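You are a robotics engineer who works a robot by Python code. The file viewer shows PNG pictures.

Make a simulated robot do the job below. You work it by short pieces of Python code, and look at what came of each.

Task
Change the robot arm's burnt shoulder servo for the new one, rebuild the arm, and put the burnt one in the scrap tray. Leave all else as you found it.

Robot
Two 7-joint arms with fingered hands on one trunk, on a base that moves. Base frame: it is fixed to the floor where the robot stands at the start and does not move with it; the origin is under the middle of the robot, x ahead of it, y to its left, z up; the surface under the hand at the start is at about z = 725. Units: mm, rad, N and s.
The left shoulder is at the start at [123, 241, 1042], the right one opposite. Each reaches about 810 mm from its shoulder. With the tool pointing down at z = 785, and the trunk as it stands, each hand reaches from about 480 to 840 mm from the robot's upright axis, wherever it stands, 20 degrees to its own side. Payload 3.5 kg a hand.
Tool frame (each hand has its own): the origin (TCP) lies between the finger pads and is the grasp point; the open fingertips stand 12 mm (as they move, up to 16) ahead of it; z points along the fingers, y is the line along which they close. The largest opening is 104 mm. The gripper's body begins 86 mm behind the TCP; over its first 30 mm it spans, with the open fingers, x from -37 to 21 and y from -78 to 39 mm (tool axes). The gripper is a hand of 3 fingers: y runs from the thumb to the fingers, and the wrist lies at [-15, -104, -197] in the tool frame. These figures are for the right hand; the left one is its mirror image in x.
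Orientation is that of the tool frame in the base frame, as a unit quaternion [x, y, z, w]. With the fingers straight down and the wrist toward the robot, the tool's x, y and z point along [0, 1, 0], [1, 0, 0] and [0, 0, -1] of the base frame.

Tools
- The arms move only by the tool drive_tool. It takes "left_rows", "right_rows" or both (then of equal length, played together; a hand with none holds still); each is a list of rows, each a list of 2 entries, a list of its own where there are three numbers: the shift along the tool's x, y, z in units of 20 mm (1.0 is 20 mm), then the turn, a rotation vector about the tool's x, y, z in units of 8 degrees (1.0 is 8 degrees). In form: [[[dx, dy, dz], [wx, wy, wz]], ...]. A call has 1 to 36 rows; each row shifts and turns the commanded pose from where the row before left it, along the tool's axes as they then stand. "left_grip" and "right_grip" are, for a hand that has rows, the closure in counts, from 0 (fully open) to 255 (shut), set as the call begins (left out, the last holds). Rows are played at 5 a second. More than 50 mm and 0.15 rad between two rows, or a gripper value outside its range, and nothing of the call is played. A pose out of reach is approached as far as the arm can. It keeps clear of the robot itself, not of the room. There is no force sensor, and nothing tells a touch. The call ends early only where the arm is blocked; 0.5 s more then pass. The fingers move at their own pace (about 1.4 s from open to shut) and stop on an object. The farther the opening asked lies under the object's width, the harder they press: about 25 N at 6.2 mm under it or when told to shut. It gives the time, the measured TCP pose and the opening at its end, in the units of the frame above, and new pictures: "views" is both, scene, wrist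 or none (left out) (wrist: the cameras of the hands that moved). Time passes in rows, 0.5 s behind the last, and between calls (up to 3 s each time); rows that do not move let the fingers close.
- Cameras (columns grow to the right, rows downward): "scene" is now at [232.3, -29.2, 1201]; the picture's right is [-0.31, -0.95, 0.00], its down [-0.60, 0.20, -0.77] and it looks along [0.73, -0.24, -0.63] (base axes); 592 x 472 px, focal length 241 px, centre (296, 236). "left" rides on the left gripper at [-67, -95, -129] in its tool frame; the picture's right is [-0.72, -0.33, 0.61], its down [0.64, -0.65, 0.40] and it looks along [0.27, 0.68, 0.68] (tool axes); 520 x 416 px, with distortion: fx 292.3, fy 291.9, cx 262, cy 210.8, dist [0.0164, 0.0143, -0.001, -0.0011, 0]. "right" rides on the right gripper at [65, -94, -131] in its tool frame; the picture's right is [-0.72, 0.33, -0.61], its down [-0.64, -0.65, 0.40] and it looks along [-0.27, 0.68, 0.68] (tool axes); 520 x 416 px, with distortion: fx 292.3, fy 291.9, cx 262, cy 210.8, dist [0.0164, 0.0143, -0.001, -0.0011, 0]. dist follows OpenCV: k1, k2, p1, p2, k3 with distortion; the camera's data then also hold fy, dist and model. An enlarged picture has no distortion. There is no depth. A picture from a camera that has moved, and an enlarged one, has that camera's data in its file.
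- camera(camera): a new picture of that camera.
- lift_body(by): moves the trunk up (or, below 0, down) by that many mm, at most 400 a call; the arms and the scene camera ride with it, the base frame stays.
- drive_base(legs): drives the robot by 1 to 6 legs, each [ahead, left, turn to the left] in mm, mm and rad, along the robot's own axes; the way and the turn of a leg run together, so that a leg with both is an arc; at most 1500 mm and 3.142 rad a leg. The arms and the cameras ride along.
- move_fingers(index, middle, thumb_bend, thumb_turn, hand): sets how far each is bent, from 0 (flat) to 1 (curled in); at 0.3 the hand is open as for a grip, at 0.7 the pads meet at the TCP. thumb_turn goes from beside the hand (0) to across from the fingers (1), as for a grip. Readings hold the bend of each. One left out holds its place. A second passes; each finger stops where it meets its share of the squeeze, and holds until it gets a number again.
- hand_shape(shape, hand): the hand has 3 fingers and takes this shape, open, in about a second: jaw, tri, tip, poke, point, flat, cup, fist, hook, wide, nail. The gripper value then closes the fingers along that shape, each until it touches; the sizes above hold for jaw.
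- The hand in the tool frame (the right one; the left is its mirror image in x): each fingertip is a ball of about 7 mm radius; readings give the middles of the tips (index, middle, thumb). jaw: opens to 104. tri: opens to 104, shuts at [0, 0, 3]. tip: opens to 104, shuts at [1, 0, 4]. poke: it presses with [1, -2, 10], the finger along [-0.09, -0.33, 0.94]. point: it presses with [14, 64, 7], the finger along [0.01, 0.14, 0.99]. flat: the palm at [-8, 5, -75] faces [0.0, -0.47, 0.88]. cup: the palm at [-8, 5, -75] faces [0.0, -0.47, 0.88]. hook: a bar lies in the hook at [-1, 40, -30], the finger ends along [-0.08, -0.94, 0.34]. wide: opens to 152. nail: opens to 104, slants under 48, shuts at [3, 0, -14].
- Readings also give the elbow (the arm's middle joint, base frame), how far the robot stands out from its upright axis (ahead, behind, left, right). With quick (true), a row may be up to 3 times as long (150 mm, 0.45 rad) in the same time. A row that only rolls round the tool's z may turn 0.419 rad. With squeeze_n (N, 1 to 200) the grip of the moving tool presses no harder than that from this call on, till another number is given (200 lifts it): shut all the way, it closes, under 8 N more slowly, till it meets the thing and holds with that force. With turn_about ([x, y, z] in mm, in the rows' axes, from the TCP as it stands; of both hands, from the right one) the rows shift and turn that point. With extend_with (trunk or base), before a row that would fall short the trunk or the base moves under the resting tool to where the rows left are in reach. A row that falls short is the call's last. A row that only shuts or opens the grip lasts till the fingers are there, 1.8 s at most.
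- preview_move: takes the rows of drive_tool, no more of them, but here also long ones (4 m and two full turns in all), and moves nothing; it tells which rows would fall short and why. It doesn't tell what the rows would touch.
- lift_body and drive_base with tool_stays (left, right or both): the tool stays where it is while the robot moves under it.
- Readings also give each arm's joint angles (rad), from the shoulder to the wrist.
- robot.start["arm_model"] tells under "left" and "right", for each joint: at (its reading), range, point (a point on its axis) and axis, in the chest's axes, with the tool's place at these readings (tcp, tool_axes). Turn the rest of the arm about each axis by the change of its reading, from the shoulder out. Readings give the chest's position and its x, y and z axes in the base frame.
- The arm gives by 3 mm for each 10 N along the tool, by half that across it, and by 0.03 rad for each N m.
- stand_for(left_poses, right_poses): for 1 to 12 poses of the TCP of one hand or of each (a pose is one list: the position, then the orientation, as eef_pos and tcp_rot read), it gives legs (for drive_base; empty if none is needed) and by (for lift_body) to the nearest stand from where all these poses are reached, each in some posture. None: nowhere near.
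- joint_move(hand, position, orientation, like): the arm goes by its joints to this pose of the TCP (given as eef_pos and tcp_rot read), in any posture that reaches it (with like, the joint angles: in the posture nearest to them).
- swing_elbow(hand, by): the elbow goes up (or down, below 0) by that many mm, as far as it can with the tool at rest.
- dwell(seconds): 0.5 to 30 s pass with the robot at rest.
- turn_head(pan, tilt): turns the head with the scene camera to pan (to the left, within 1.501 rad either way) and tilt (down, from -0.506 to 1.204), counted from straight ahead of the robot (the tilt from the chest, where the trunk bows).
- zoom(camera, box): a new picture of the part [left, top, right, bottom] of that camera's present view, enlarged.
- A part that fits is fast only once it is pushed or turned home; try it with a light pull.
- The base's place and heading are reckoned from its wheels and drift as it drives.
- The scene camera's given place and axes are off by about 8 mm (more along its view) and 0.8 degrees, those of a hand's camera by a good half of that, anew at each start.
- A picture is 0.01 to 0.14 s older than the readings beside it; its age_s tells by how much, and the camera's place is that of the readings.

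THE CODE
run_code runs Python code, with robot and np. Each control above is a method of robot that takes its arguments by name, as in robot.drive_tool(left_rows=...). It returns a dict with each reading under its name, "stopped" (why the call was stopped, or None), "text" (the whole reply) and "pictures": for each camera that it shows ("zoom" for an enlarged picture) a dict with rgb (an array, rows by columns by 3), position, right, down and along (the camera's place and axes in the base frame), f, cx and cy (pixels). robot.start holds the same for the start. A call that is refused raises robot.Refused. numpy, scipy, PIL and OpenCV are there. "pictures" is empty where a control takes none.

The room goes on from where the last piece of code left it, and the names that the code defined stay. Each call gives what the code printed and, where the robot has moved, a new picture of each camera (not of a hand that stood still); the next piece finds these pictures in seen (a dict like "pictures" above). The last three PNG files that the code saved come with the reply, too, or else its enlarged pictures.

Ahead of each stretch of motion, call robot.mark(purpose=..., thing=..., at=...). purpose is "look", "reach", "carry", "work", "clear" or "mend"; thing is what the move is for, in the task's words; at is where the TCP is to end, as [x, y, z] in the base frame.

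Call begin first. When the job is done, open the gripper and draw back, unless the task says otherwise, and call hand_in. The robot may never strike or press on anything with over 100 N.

Request:
begin()

```text
The code runs in /workdir/runs/start0.
t: 0.0
left_eef_pos: [521.2, 222.7, 1212.5]
left_tcp_rot: [0.707, 0.707, 0.0, -0.001]
left_gripper_width: 103.8
left_shape: jaw
left_bend: [0.3, 0.3, 0.3, 0.97]
left_fingertips: [[-6.2, 57.7, 2.8], [11.2, 58.9, 3.8], [0.4, -58.6, 2.6]]
left_joint angles: [2.459, 0.63, -1.094, 1.456, 1.473, -2.011, 0.794]
left_elbow: [329.1, 398.9, 1197.2]
right_eef_pos: [435.7, -217.7, 1297.4]
right_tcp_rot: [0.707, 0.707, 0.0, 0.0]
right_gripper_width: 103.6
right_shape: jaw
right_bend: [0.3, 0.3, 0.3, 0.97]
right_fingertips: [[6.0, 57.9, 2.8], [-11.6, 58.6, 4.1], [0.2, -59.2, 2.3]]
right_joint angles: [2.923, 0.593, -1.438, 1.283, -1.323, 2.011, -2.375]
right_elbow: [247.0, -385.8, 1279.1]
trunk travel left (down, up): [-142.0, 612.0]
robot x, y, heading: [1.8, -2.3, -0.002]
stands out: [598.0, 240.0, 474.0, 455.0]
chest position: [102.5, -0.1, 1048.1]
chest axes: [[0.9577, 0.0, -0.2878], [0.0, 1.0, 0.0], [0.2878, 0.0, 0.9577]]
head pan, tilt: [-0.318, 0.688]
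at 0 s; pictures: scene, right, left
```

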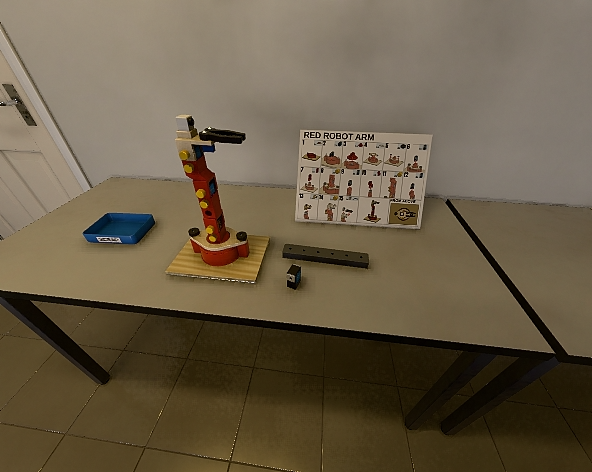

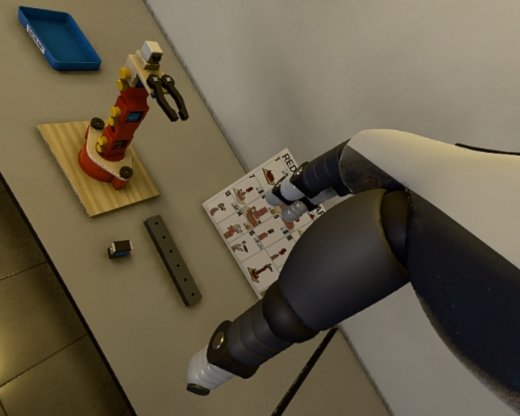

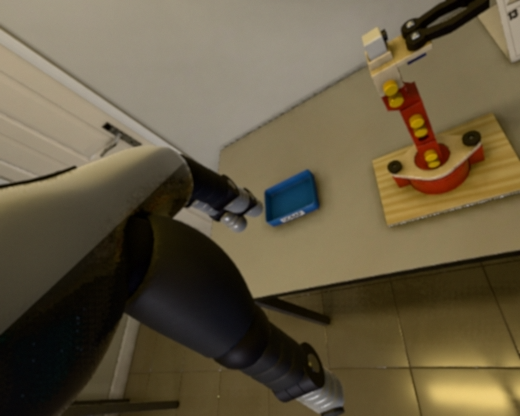

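```python
from PIL import Image
import os
print(os.getcwd())
def sv(p,name):
    Image.fromarray(p['rgb']).save(name)
r=robot.zoom(camera='scene',box=[290,120,440,240]); p=r['pictures']['zoom']; print(p['rgb'].shape, {k:v for k,v in p.items() if k!='rgb'}); sv(p,'sheet.png')
r=robot.zoom(camera='scene',box=[130,105,310,295]); p=r['pictures']['zoom']; sv(p,'arm.png')
print(robot.start['arm_model'])
print(robot.start.keys())
```

```text
/workdir/runs/start0
(472, 592, 3) {'position': array([ 232.3,  -29.2, 1201. ]), 'right': array([-0.312 , -0.9501,  0.    ]), 'down': array([-0.6026,  0.1979, -0.7732]), 'along': array([ 0.7346, -0.2412, -0.6342]), 'f': 946.7, 'cx': 24.6, 'cy': 456.3, 'age_s': 0.052}
{'left': {'at': [2.45969, 0.63059, -1.0945, 1.45595, 1.47271, -2.0101, 0.79412], 'range': [[-1.15192, 2.96706], [-0.40143, 2.56563], [-2.56563, 2.56563], [0.03491, 2.51327], [-2.86234, 2.86234], [-2.00713, 2.00713], [-3.00197, 3.00197]], 'point': [[20.0, 173.5, 0.0], [20.0, 240.5, 0.0], [66.1, 293.9, 56.7], [172.8, 397.7, 209.1], [190.3, 359.4, 292.7], [196.6, 237.2, 437.2], [240.9, 237.2, 404.6]], 'axis': [[0.0, -1.0, 0.0], [-0.7764, 0.0, 0.6303], [-0.509, -0.5896, -0.6271], [0.8604, -0.3703, -0.3502], [-0.0328, 0.6454, -0.7631], [-0.422, -0.7011, -0.5748], [-0.806, -0.0001, 0.5919]], 'slides': [False, False, False, False, False, False, False], 'tcp': [353.3, 222.2, 278.3], 'tool_axes': [[-0.0003, 1.0, -0.0002], [0.9578, 0.0003, 0.2875], [0.2875, -0.0001, -0.9578]]}, 'right': {'at': [2.92325, 0.59394, -1.43885, 1.28229, -1.32296, 2.00992, -2.37452], 'range': [[-1.15192, 2.96706], [-0.40143, 2.56563], [-2.56563, 2.56563], [0.03491, 2.51327], [-2.86234, 2.86234], [-2.00713, 2.00713], [-3.00197, 3.00197]], 'point': [[20.0, -173.5, 0.0], [20.0, -240.5, 0.0], [36.2, -291.2, 73.2],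 [73.9, -385.7, 260.4], [82.8, -351.9, 347.2], [90.9, -232.9, 494.3], [135.3, -233.0, 461.7]], 'axis': [[0.0, -1.0, 0.0], [0.9763, 0.0, -0.2166], [0.1795, -0.5597, 0.809], [-0.9837, -0.109, 0.1429], [0.0432, 0.6283, 0.7767], [-0.4104, 0.72, -0.5596], [0.8061, -0.0005, -0.5918]], 'slides': [False, False, False, False, False, False, False], 'tcp': [247.7, -217.9, 335.4], 'tool_axes': [[0.0005, 1.0, -0.0003], [0.9577, -0.0004, 0.2876], [0.2876, -0.0004, -0.9577]]}}
dict_keys(['stopped', 'text', 't', 'left_eef_pos', 'left_tcp_rot', 'left_gripper_width', 'left_shape', 'left_bend', 'left_fingertips', 'left_joint angles', 'left_elbow', 'right_eef_pos', 'right_tcp_rot', 'right_gripper_width', 'right_shape', 'right_bend', 'right_fingertips', 'right_joint angles', 'right_elbow', 'trunk travel left (down, up)', 'robot x, y, heading', 'stands out', 'chest position', 'chest axes', 'head pan, tilt', 'pictures', 'arm_model'])
at 0 s; pictures: sheet.png, arm.png
```

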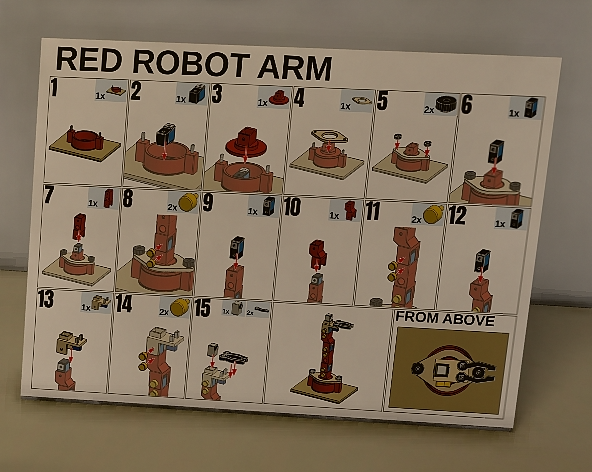

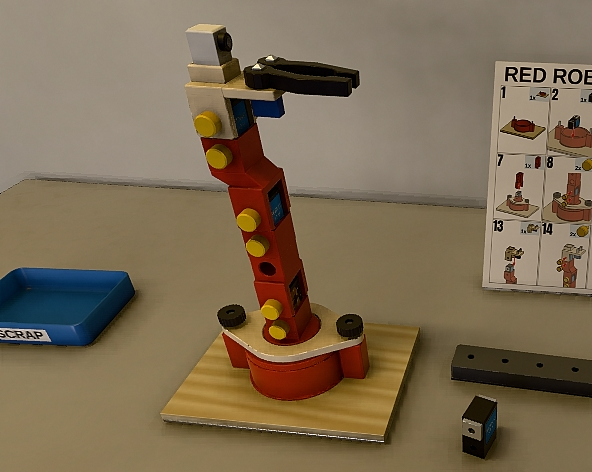

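```python
def zm(cam,box,name=None,scale=2):
    r=robot.zoom(camera=cam,box=box); p=r['pictures']['zoom']
    if name:
        im=Image.fromarray(p['rgb'])
        if scale!=1: im=im.resize((int(im.width*scale),int(im.height*scale)),Image.LANCZOS)
        im.save(name)
    return p
p=zm('scene',[296,135,371,195],'s1.png')
p=zm('scene',[360,135,435,195],'s2.png')
p=zm('scene',[292,168,367,228],'s3.png')
```

```text
at 0 s; pictures: s1.png, s2.png, s3.png
```

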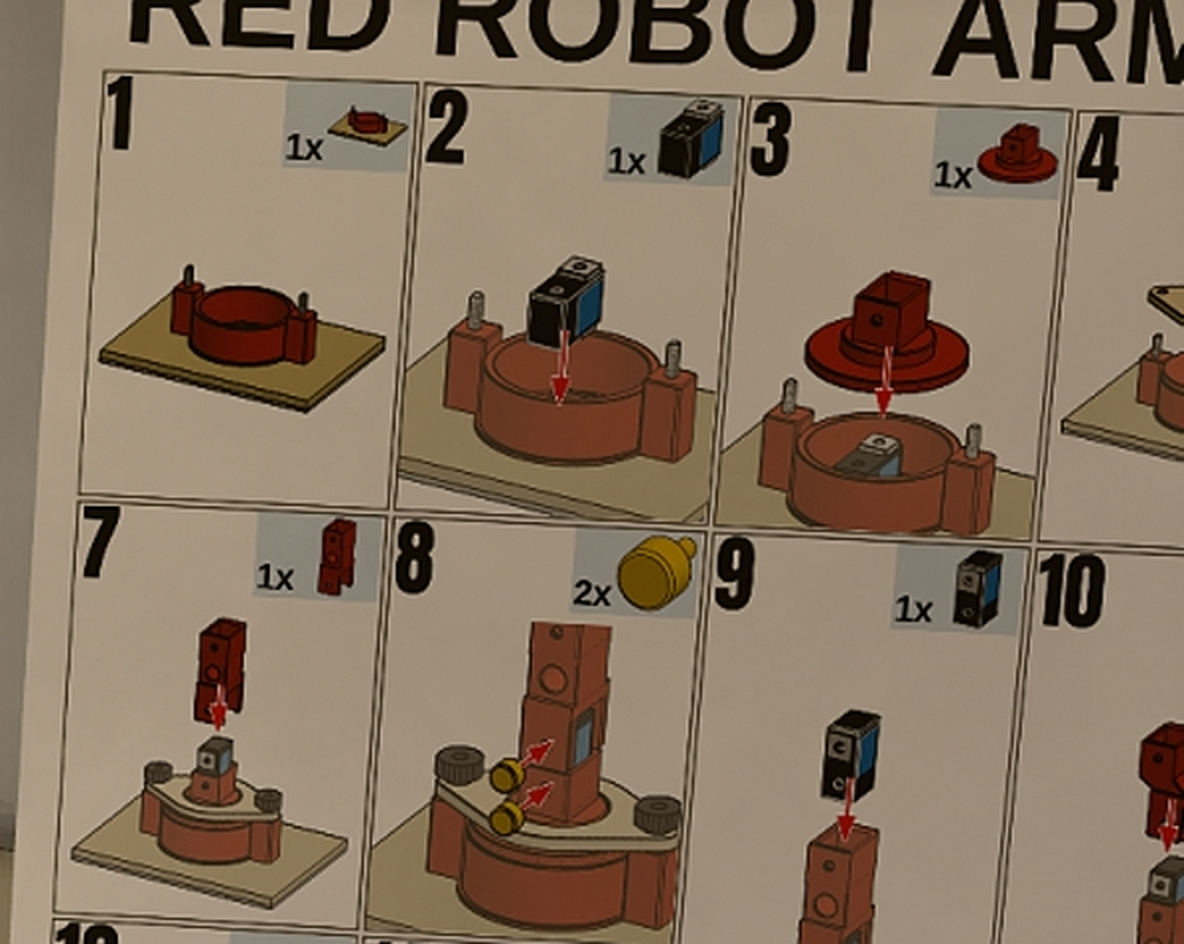

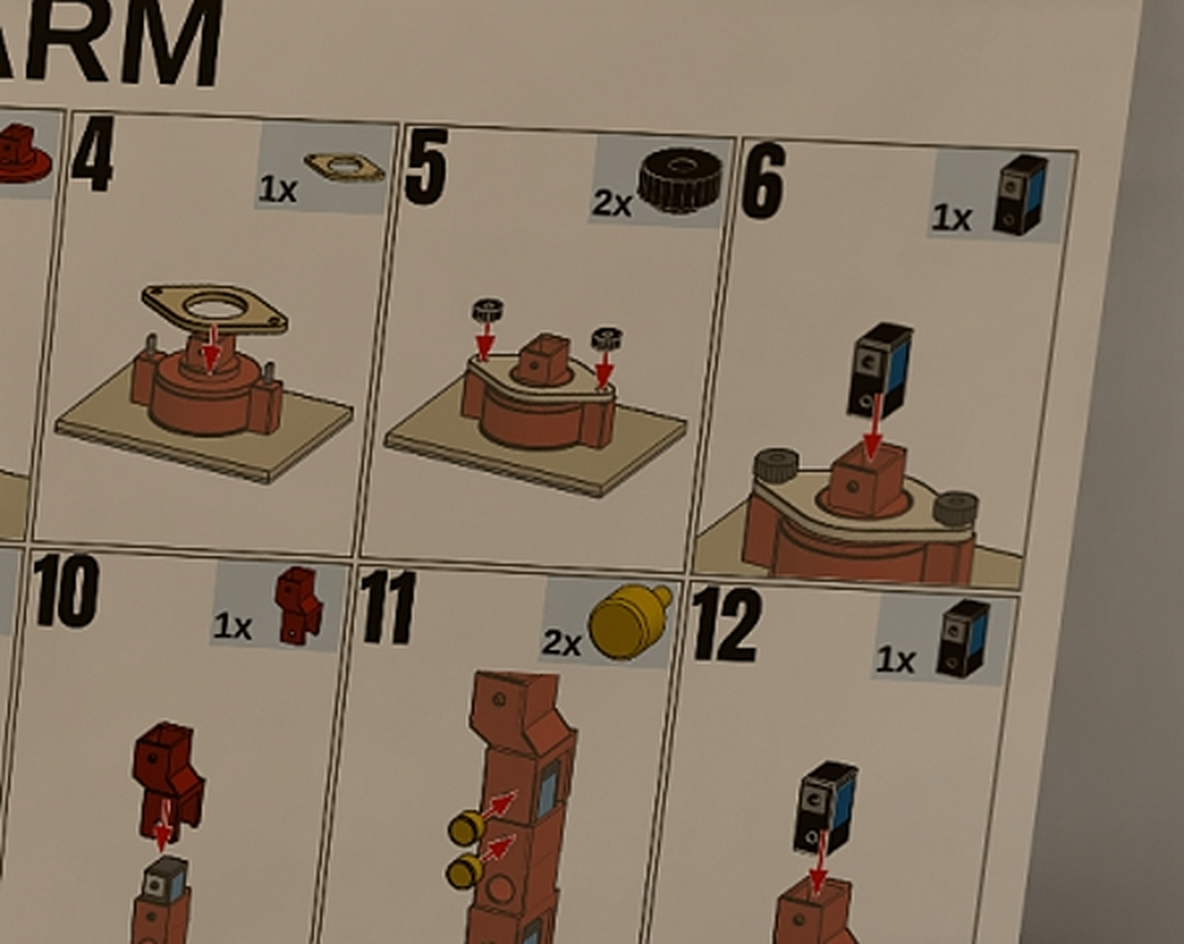

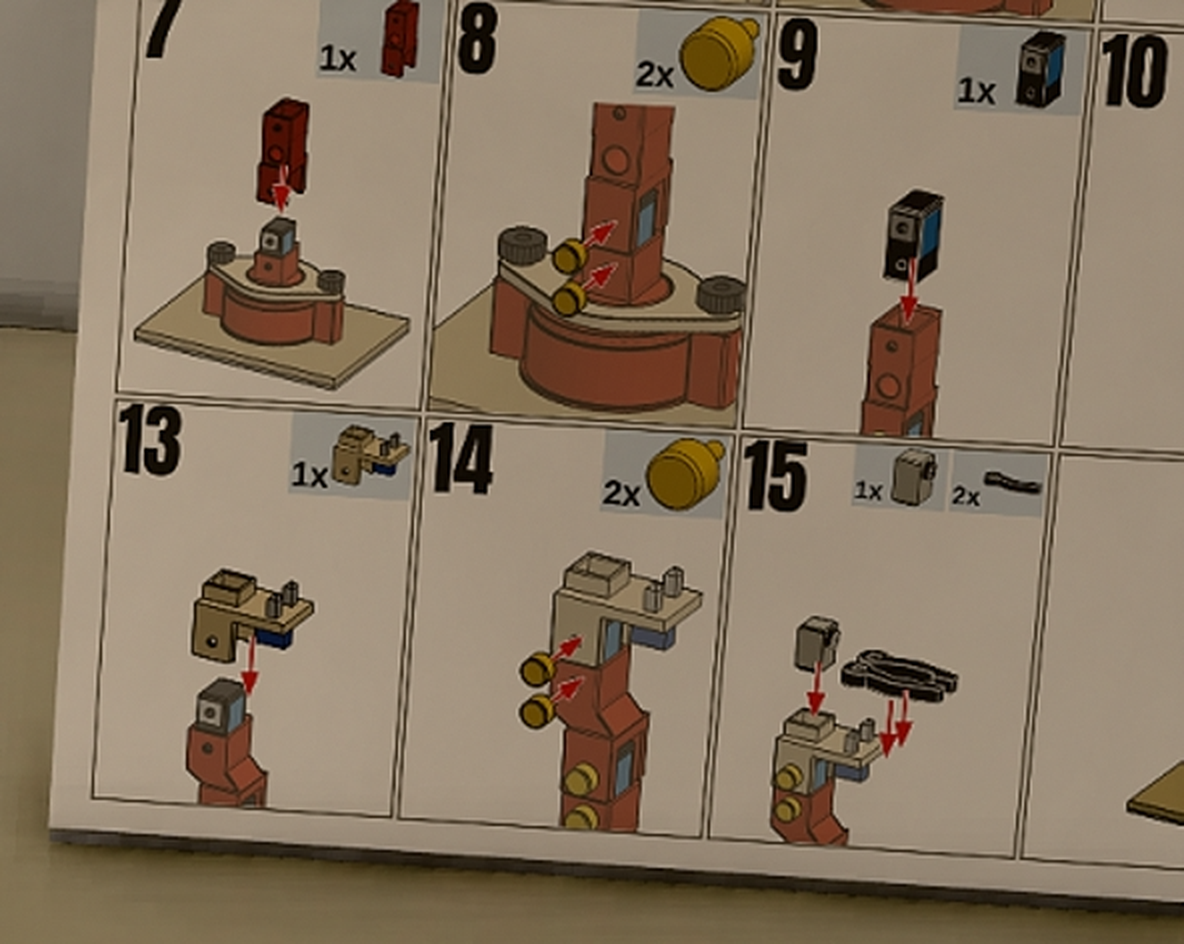

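```python
p=zm('scene',[355,185,430,245],'s1.png')
p=zm('scene',[180,205,255,265],'s2.png')
p=zm('scene',[275,235,375,300],'s3.png')
```

```text
at 0 s; pictures: s1.png, s2.png, s3.png
```

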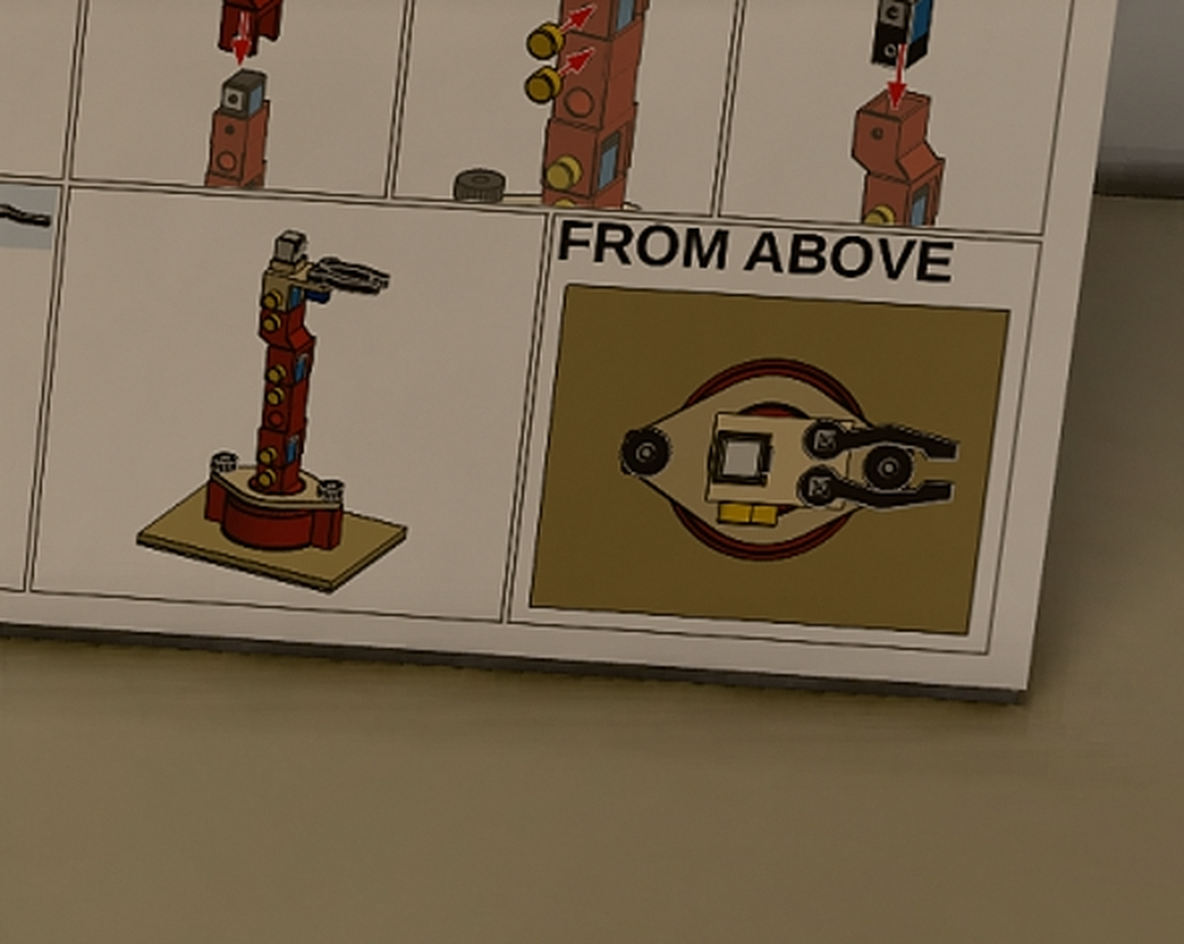

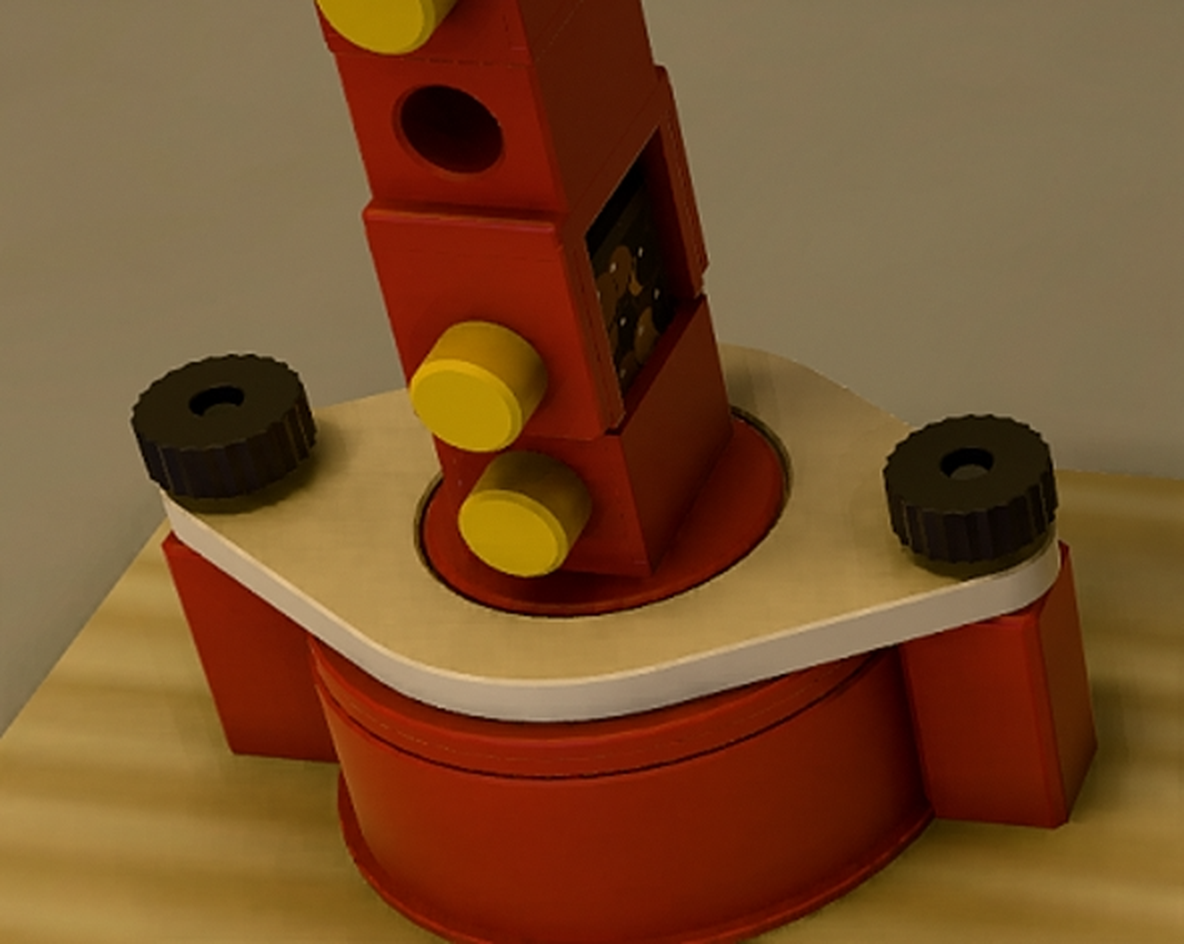

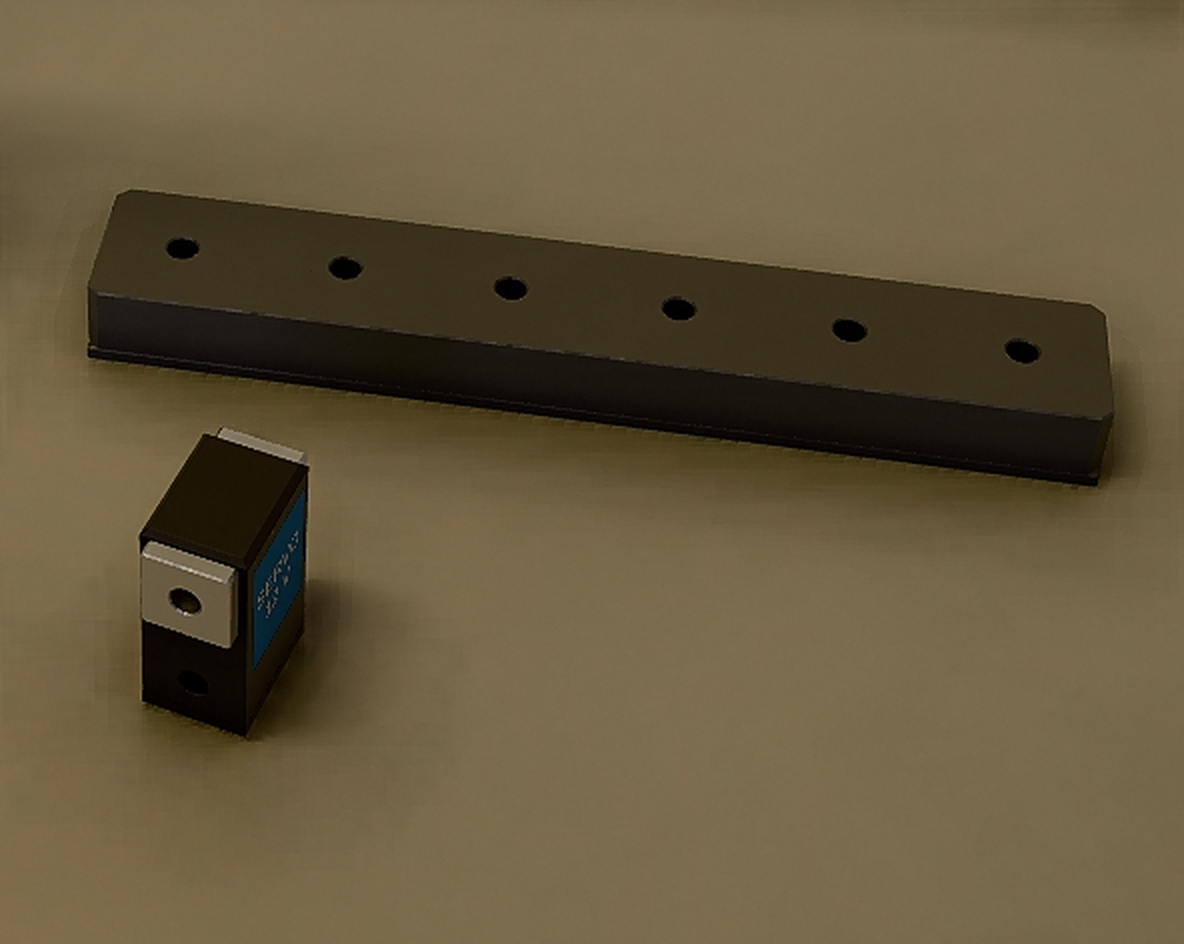

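```python
p=zm('scene',[165,108,255,180],'s1.png')
p=zm('right',[30,30,210,230],'s2.png')
p=zm('left',[340,0,520,230],'s3.png')
```

```text
at 0 s; pictures: s1.png, s2.png, s3.png
```

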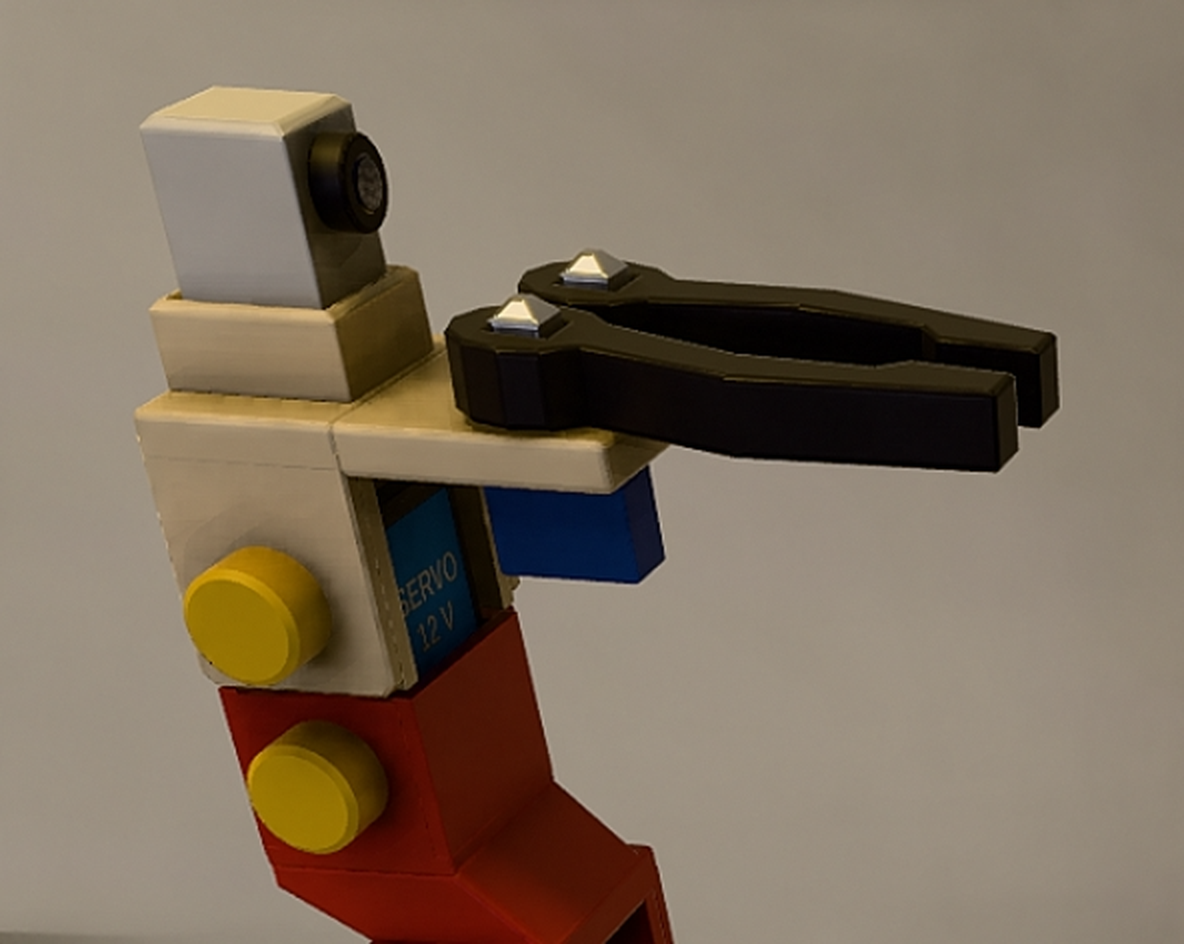

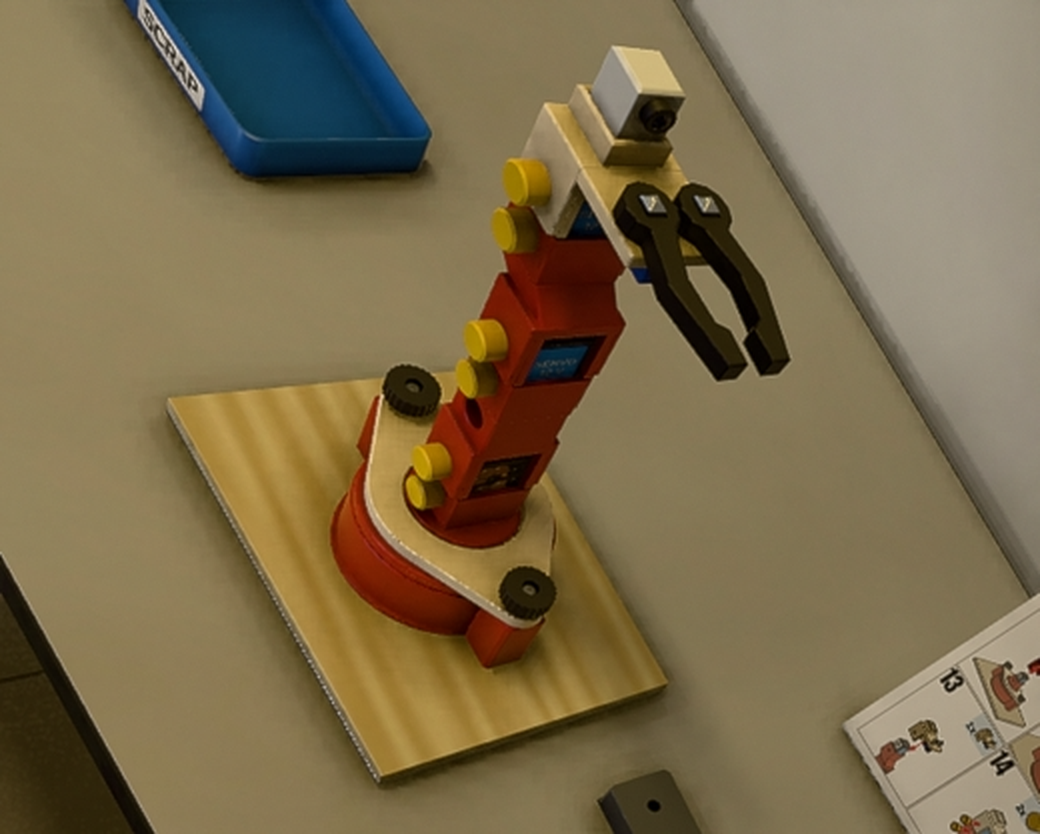

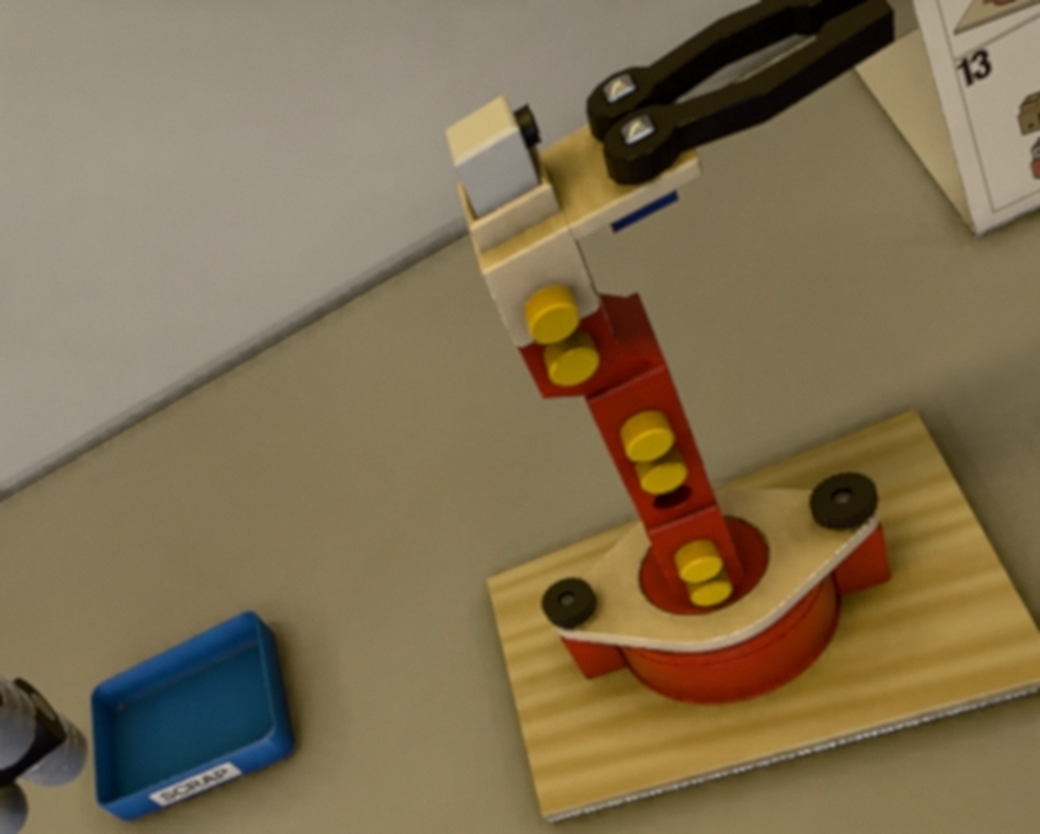

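```python
P={}
def zm(cam,box,name,scale=2):
    r=robot.zoom(camera=cam,box=box); p=r['pictures']['zoom']
    im=Image.fromarray(p['rgb'])
    if scale!=1: im=im.resize((int(im.width*scale),int(im.height*scale)),Image.LANCZOS)
    im.save(name+'.png'); p['scale']=scale
    P[name]=p
    return p
def ray(p,u,v):
    if isinstance(p,str): p=P[p]
    s=p.get('scale',1)
    u=(u+0.5)/s-0.5; v=(v+0.5)/s-0.5
    if 'dist' in p and p['dist'] is not None and np.any(np.array(p['dist'])!=0):
        import cv2
        K=np.array([[p['f'],0,p['cx']],[0,p.get('fy',p['f']),p['cy']],[0,0,1]])
        x,y=cv2.undistortPoints(np.array([[[u,v]]],float),K,np.array(p['dist'],float))[0,0]
    else:
        x=(u-p['cx'])/p['f']; y=(v-p['cy'])/p.get('fy',p['f'])
    d=np.array(p['along'])+x*np.array(p['right'])+y*np.array(p['down'])
    return np.array(p['position'],float),d/np.linalg.norm(d)
def proj(p,X):
    if isinstance(p,str): p=P[p]
    s=p.get('scale',1)
    d=np.array(X,float)-np.array(p['position'])
    z=d@np.array(p['along']); x=d@np.array(p['right'])/z; y=d@np.array(p['down'])/z
    if 'dist' in p and p['dist'] is not None:
        k1,k2,p1,p2,k3=p['dist']; r2=x*x+y*y; k=1+k1*r2+k2*r2**2+k3*r2**3
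        x,y=x*k+2*p1*x*y+p2*(r2+2*x*x), y*k+p1*(r2+2*y*y)+2*p2*x*y
    u=p['cx']+p['f']*x; v=p['cy']+p.get('fy',p['f'])*y
    return np.array([(u+0.5)*s-0.5,(v+0.5)*s-0.5])
def onz(p,u,v,z):
    o,d=ray(p,u,v); return o+d*(z-o[2])/d[2]
def tri(*obs):
    A=np.zeros((3,3));b=np.zeros(3);R=[]
    for p,u,v in obs:
        o,d=ray(p,u,v);M=np.eye(3)-np.outer(d,d);A+=M;b+=M@o;R.append((o,M))
    X=np.linalg.solve(A,b)
    return X,[round(float(np.linalg.norm(M@(X-o))),1) for o,M in R]
np.set_printoptions(precision=1,suppress=True)
zm('scene',[160,200,280,296],'A0')
zm('right',[30,105,170,217],'B0')
zm('left',[370,110,520,230],'C0')
for k in P: print(k,{a:b for a,b in P[k].items() if a!='rgb'})
print({a:b for a,b in robot.start['pictures']['right'].items() if a!='rgb'})
```

```text
A0 {'position': array([ 232.3,  -29.2, 1201. ]), 'right': array([-0.3, -1. ,  0. ]), 'down': array([-0.6,  0.2, -0.8]), 'along': array([ 0.7, -0.2, -0.6]), 'f': 1183.4, 'cx': 669.7, 'cy': 177.0, 'age_s': 0.052, 'scale': 2}
B0 {'position': array([ 344.5, -153.3, 1429.3]), 'right': array([ 0.3, -0.7,  0.6]), 'down': array([-0.7, -0.6, -0.4]), 'along': array([ 0.7, -0.3, -0.7]), 'f': 1093.5, 'cx': 857.1, 'cy': 393.8, 'age_s': 0.044, 'scale': 2}
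C0 {'position': array([ 427.1,  156.1, 1340.7]), 'right': array([-0.3, -0.7, -0.6]), 'down': array([-0.7,  0.6, -0.4]), 'along': array([ 0.7,  0.3, -0.7]), 'f': 1020.0, 'cx': -370.1, 'cy': 350.2, 'age_s': 0.037, 'scale': 2}
{'position': array([ 344.5, -153.3, 1429.3]), 'right': array([ 0.3, -0.7,  0.6]), 'down': array([-0.7, -0.6, -0.4]), 'along': array([ 0.7, -0.3, -0.7]), 'f': 292.3, 'cx': 262.0, 'cy': 210.8, 'fy': 291.9, 'dist': array([ 0.,  0., -0., -0.,  0.]), 'model': 'radial', 'age_s': 0.044}
at 0 s; pictures: A0.png, B0.png, C0.png
```

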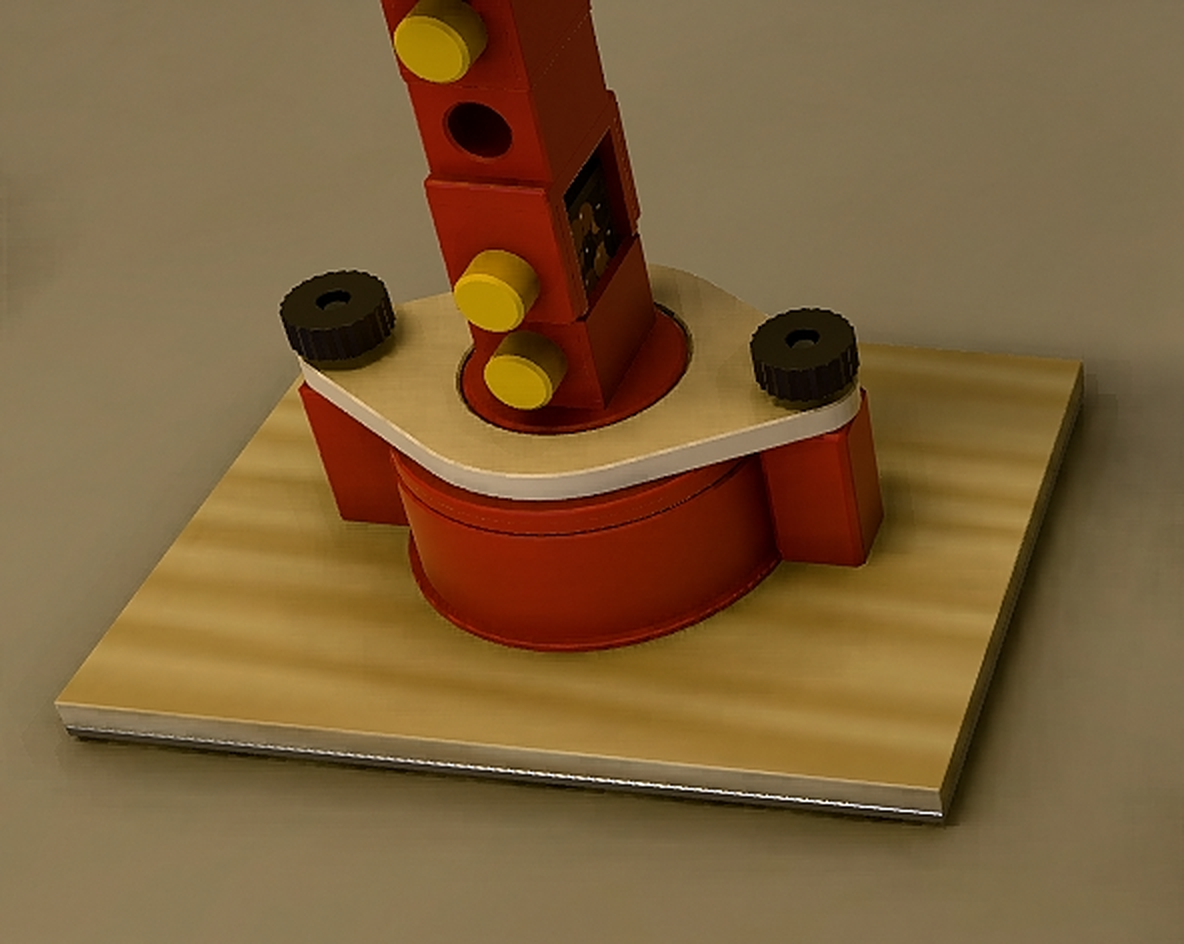

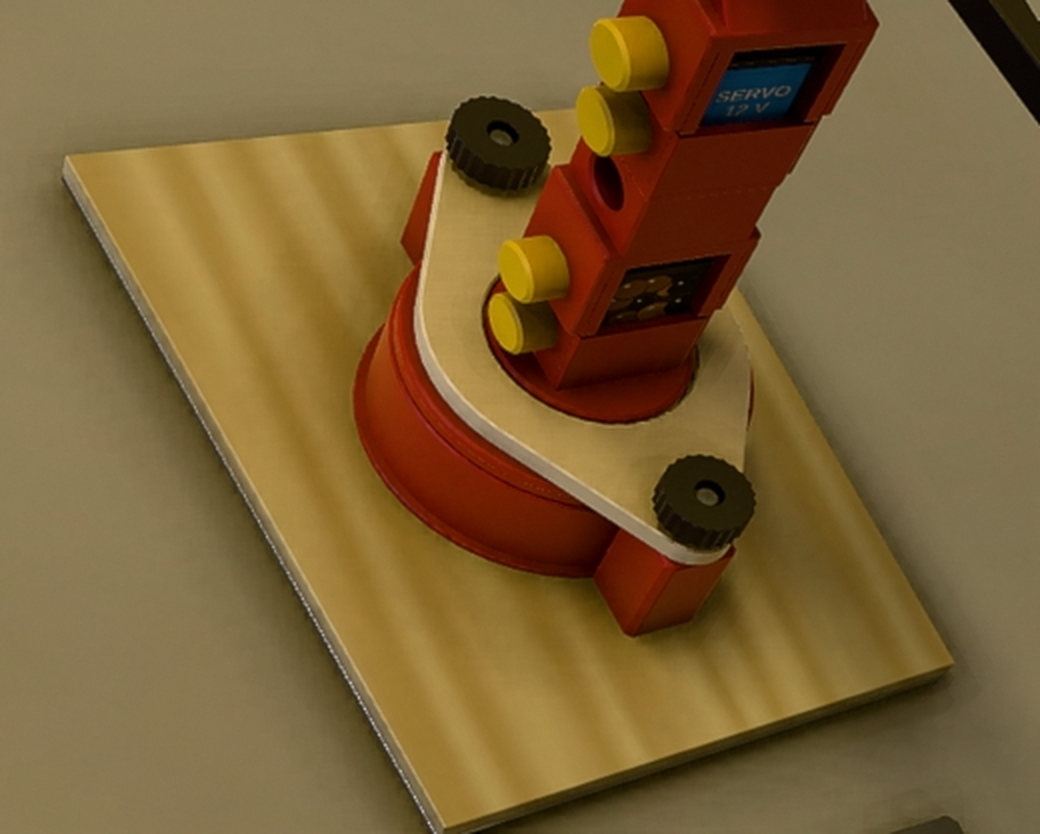

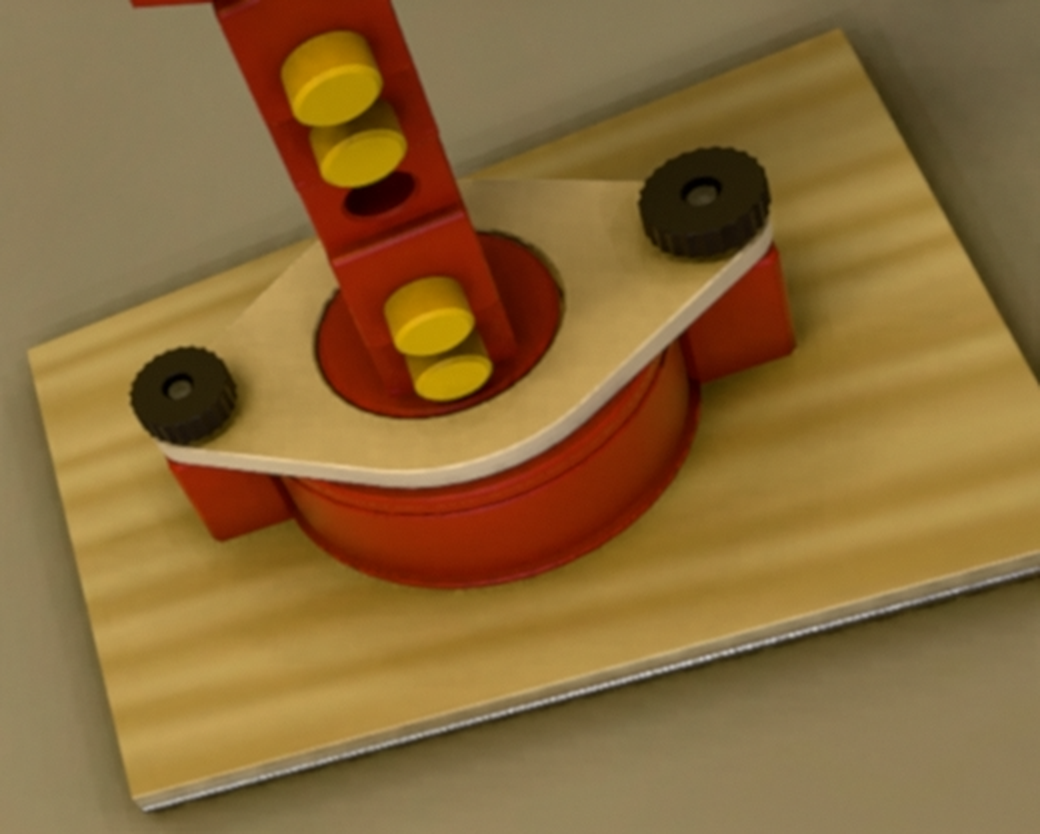

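```python
feats={
'boardFL':[('A0',56,702),('B0',66,157),('C0',135,796)],
'boardFR':[('A0',940,790),('B0',443,826)],
'boardBR':[('A0',1082,361),('B0',953,661),('C0',839,29)],
'knobL':[('A0',334,298),('B0',502,132),('C0',179,386)],
'knobR':[('A0',803,337),('B0',710,492),('C0',702,191)],
'pin1':[('A0',517,382),('B0',505,324),('C0',453,378)],
'pin2':[('A0',488,303),('B0',515,272),('C0',436,332)],
'pin3':[('A0',432,50),('B0',595,122),('C0',363,161)],
'pin4':[('B0',609,55),('C0',339,97)],
}
F={}
for k,o in feats.items():
    X,res=tri(*o);F[k]=X;print(k,X,res)
    if len(o)==3: print('    AB',tri(o[0],o[1]),'AC',tri(o[0],o[2]),'BC',tri(o[1],o[2]))
print(onz('C0',29,352,F['boardFL'][2]))
```

```text
boardFL [759.7 157.5 727.3] [10.4, 12.7, 8.3]
    AB (array([808. , 184.6, 672.9]), [0.4, 0.4]) AC (array([745.1, 155.7, 735.7]), [6.0, 6.0]) BC (array([751.8, 149.9, 748.7]), [8.3, 8.3])
boardFR [693.7 -56.7 673.7] [3.0, 3.0]
boardBR [ 826.3 -140.   719.1] [10.1, 13.3, 8.9]
    AB (array([ 874.7, -140.8,  670.2]), [3.5, 3.5]) AC (array([ 811.3, -136.8,  725.8]), [6.0, 6.0]) BC (array([ 815.7, -138.4,  742.2]), [8.8, 8.8])
knobL [820.7  69.4 798.4] [9.1, 12.6, 8.5]
    AB (array([867.5,  85.6, 757.9]), [1.2, 1.2]) AC (array([804.9,  69.1, 805. ]), [5.0, 5.0]) BC (array([811.4,  65. , 816.4]), [8.8, 8.8])
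knobR [764.4 -52.2 797.2] [9.0, 12.6, 8.4]
    AB (array([805.8, -46.3, 757.3]), [2.4, 2.4]) AC (array([750.4, -50.3, 803.1]), [5.0, 5.0]) BC (array([756.7, -53.2, 815.3]), [8.7, 8.7])
pin1 [763.1  22.5 801.3] [9.0, 12.1, 8.2]
    AB (array([804.8,  34.5, 761.3]), [1.3, 1.3]) AC (array([749.1,  23.2, 807.6]), [5.1, 5.1]) BC (array([755.8,  19.3, 818.6]), [8.3, 8.3])
pin2 [758.8  23.7 831.4] [8.9, 12.1, 8.2]
    AB (array([799.3,  35.6, 794.7]), [1.4, 1.4]) AC (array([745. ,  24.3, 836.9]), [5.0, 5.0]) BC (array([751.5,  20.6, 847.9]), [8.4, 8.4])
pin3 [763.1  21.3 903.2] [7.7, 11.6, 8.0]
    AB (array([799.7,  31.7, 876.2]), [1.6, 1.6]) AC (array([749.6,  21.9, 907.1]), [4.0, 4.0]) BC (array([756.3,  18.8, 916.4]), [8.5, 8.5])
pin4 [751.8  20.1 946.1] [8.5, 8.5]
[916.5  75.9 727.3]
at 0 s; pictures: none, as the robot has not moved
```

```python
zm('scene',[275,230,375,310],'A1')
zm('right',[90,205,220,309],'B1')
zm('scene',[70,190,170,270],'A2')
for nm,uv in dict(edgeL=(0,291),edgeR=(553,352),backR=(447,199),backL=(113,177),tray=(120,230),servo=(294,288),barL=(284,257),barR=(367,268),sheetL=(295,223),sheetR=(420,230),legL=(103,381),legR=(412,428)).items():
    print(nm,onz(robot.start['pictures']['scene'],*uv,0 if 'leg' in nm else 725))
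```

```text
edgeL [807.9 541.6 725. ]
edgeR [ 284.8 -577.7  725. ]
backR [ 815.6 -830.6  725. ]
backL [1430.7  433.9  725. ]
tray [989.2 318.  725. ]
servo [ 592.9 -142.4  725. ]
barL [ 705.5 -149.   725. ]
barR [ 595.6 -349.   725. ]
sheetL [ 849.7 -228.4  725. ]
sheetR [ 688.1 -598.6  725. ]
legL [911.2 669.4   0. ]
legR [ 331.7 -548.8    0. ]
at 0 s; pictures: A1.png, B1.png, A2.png
```

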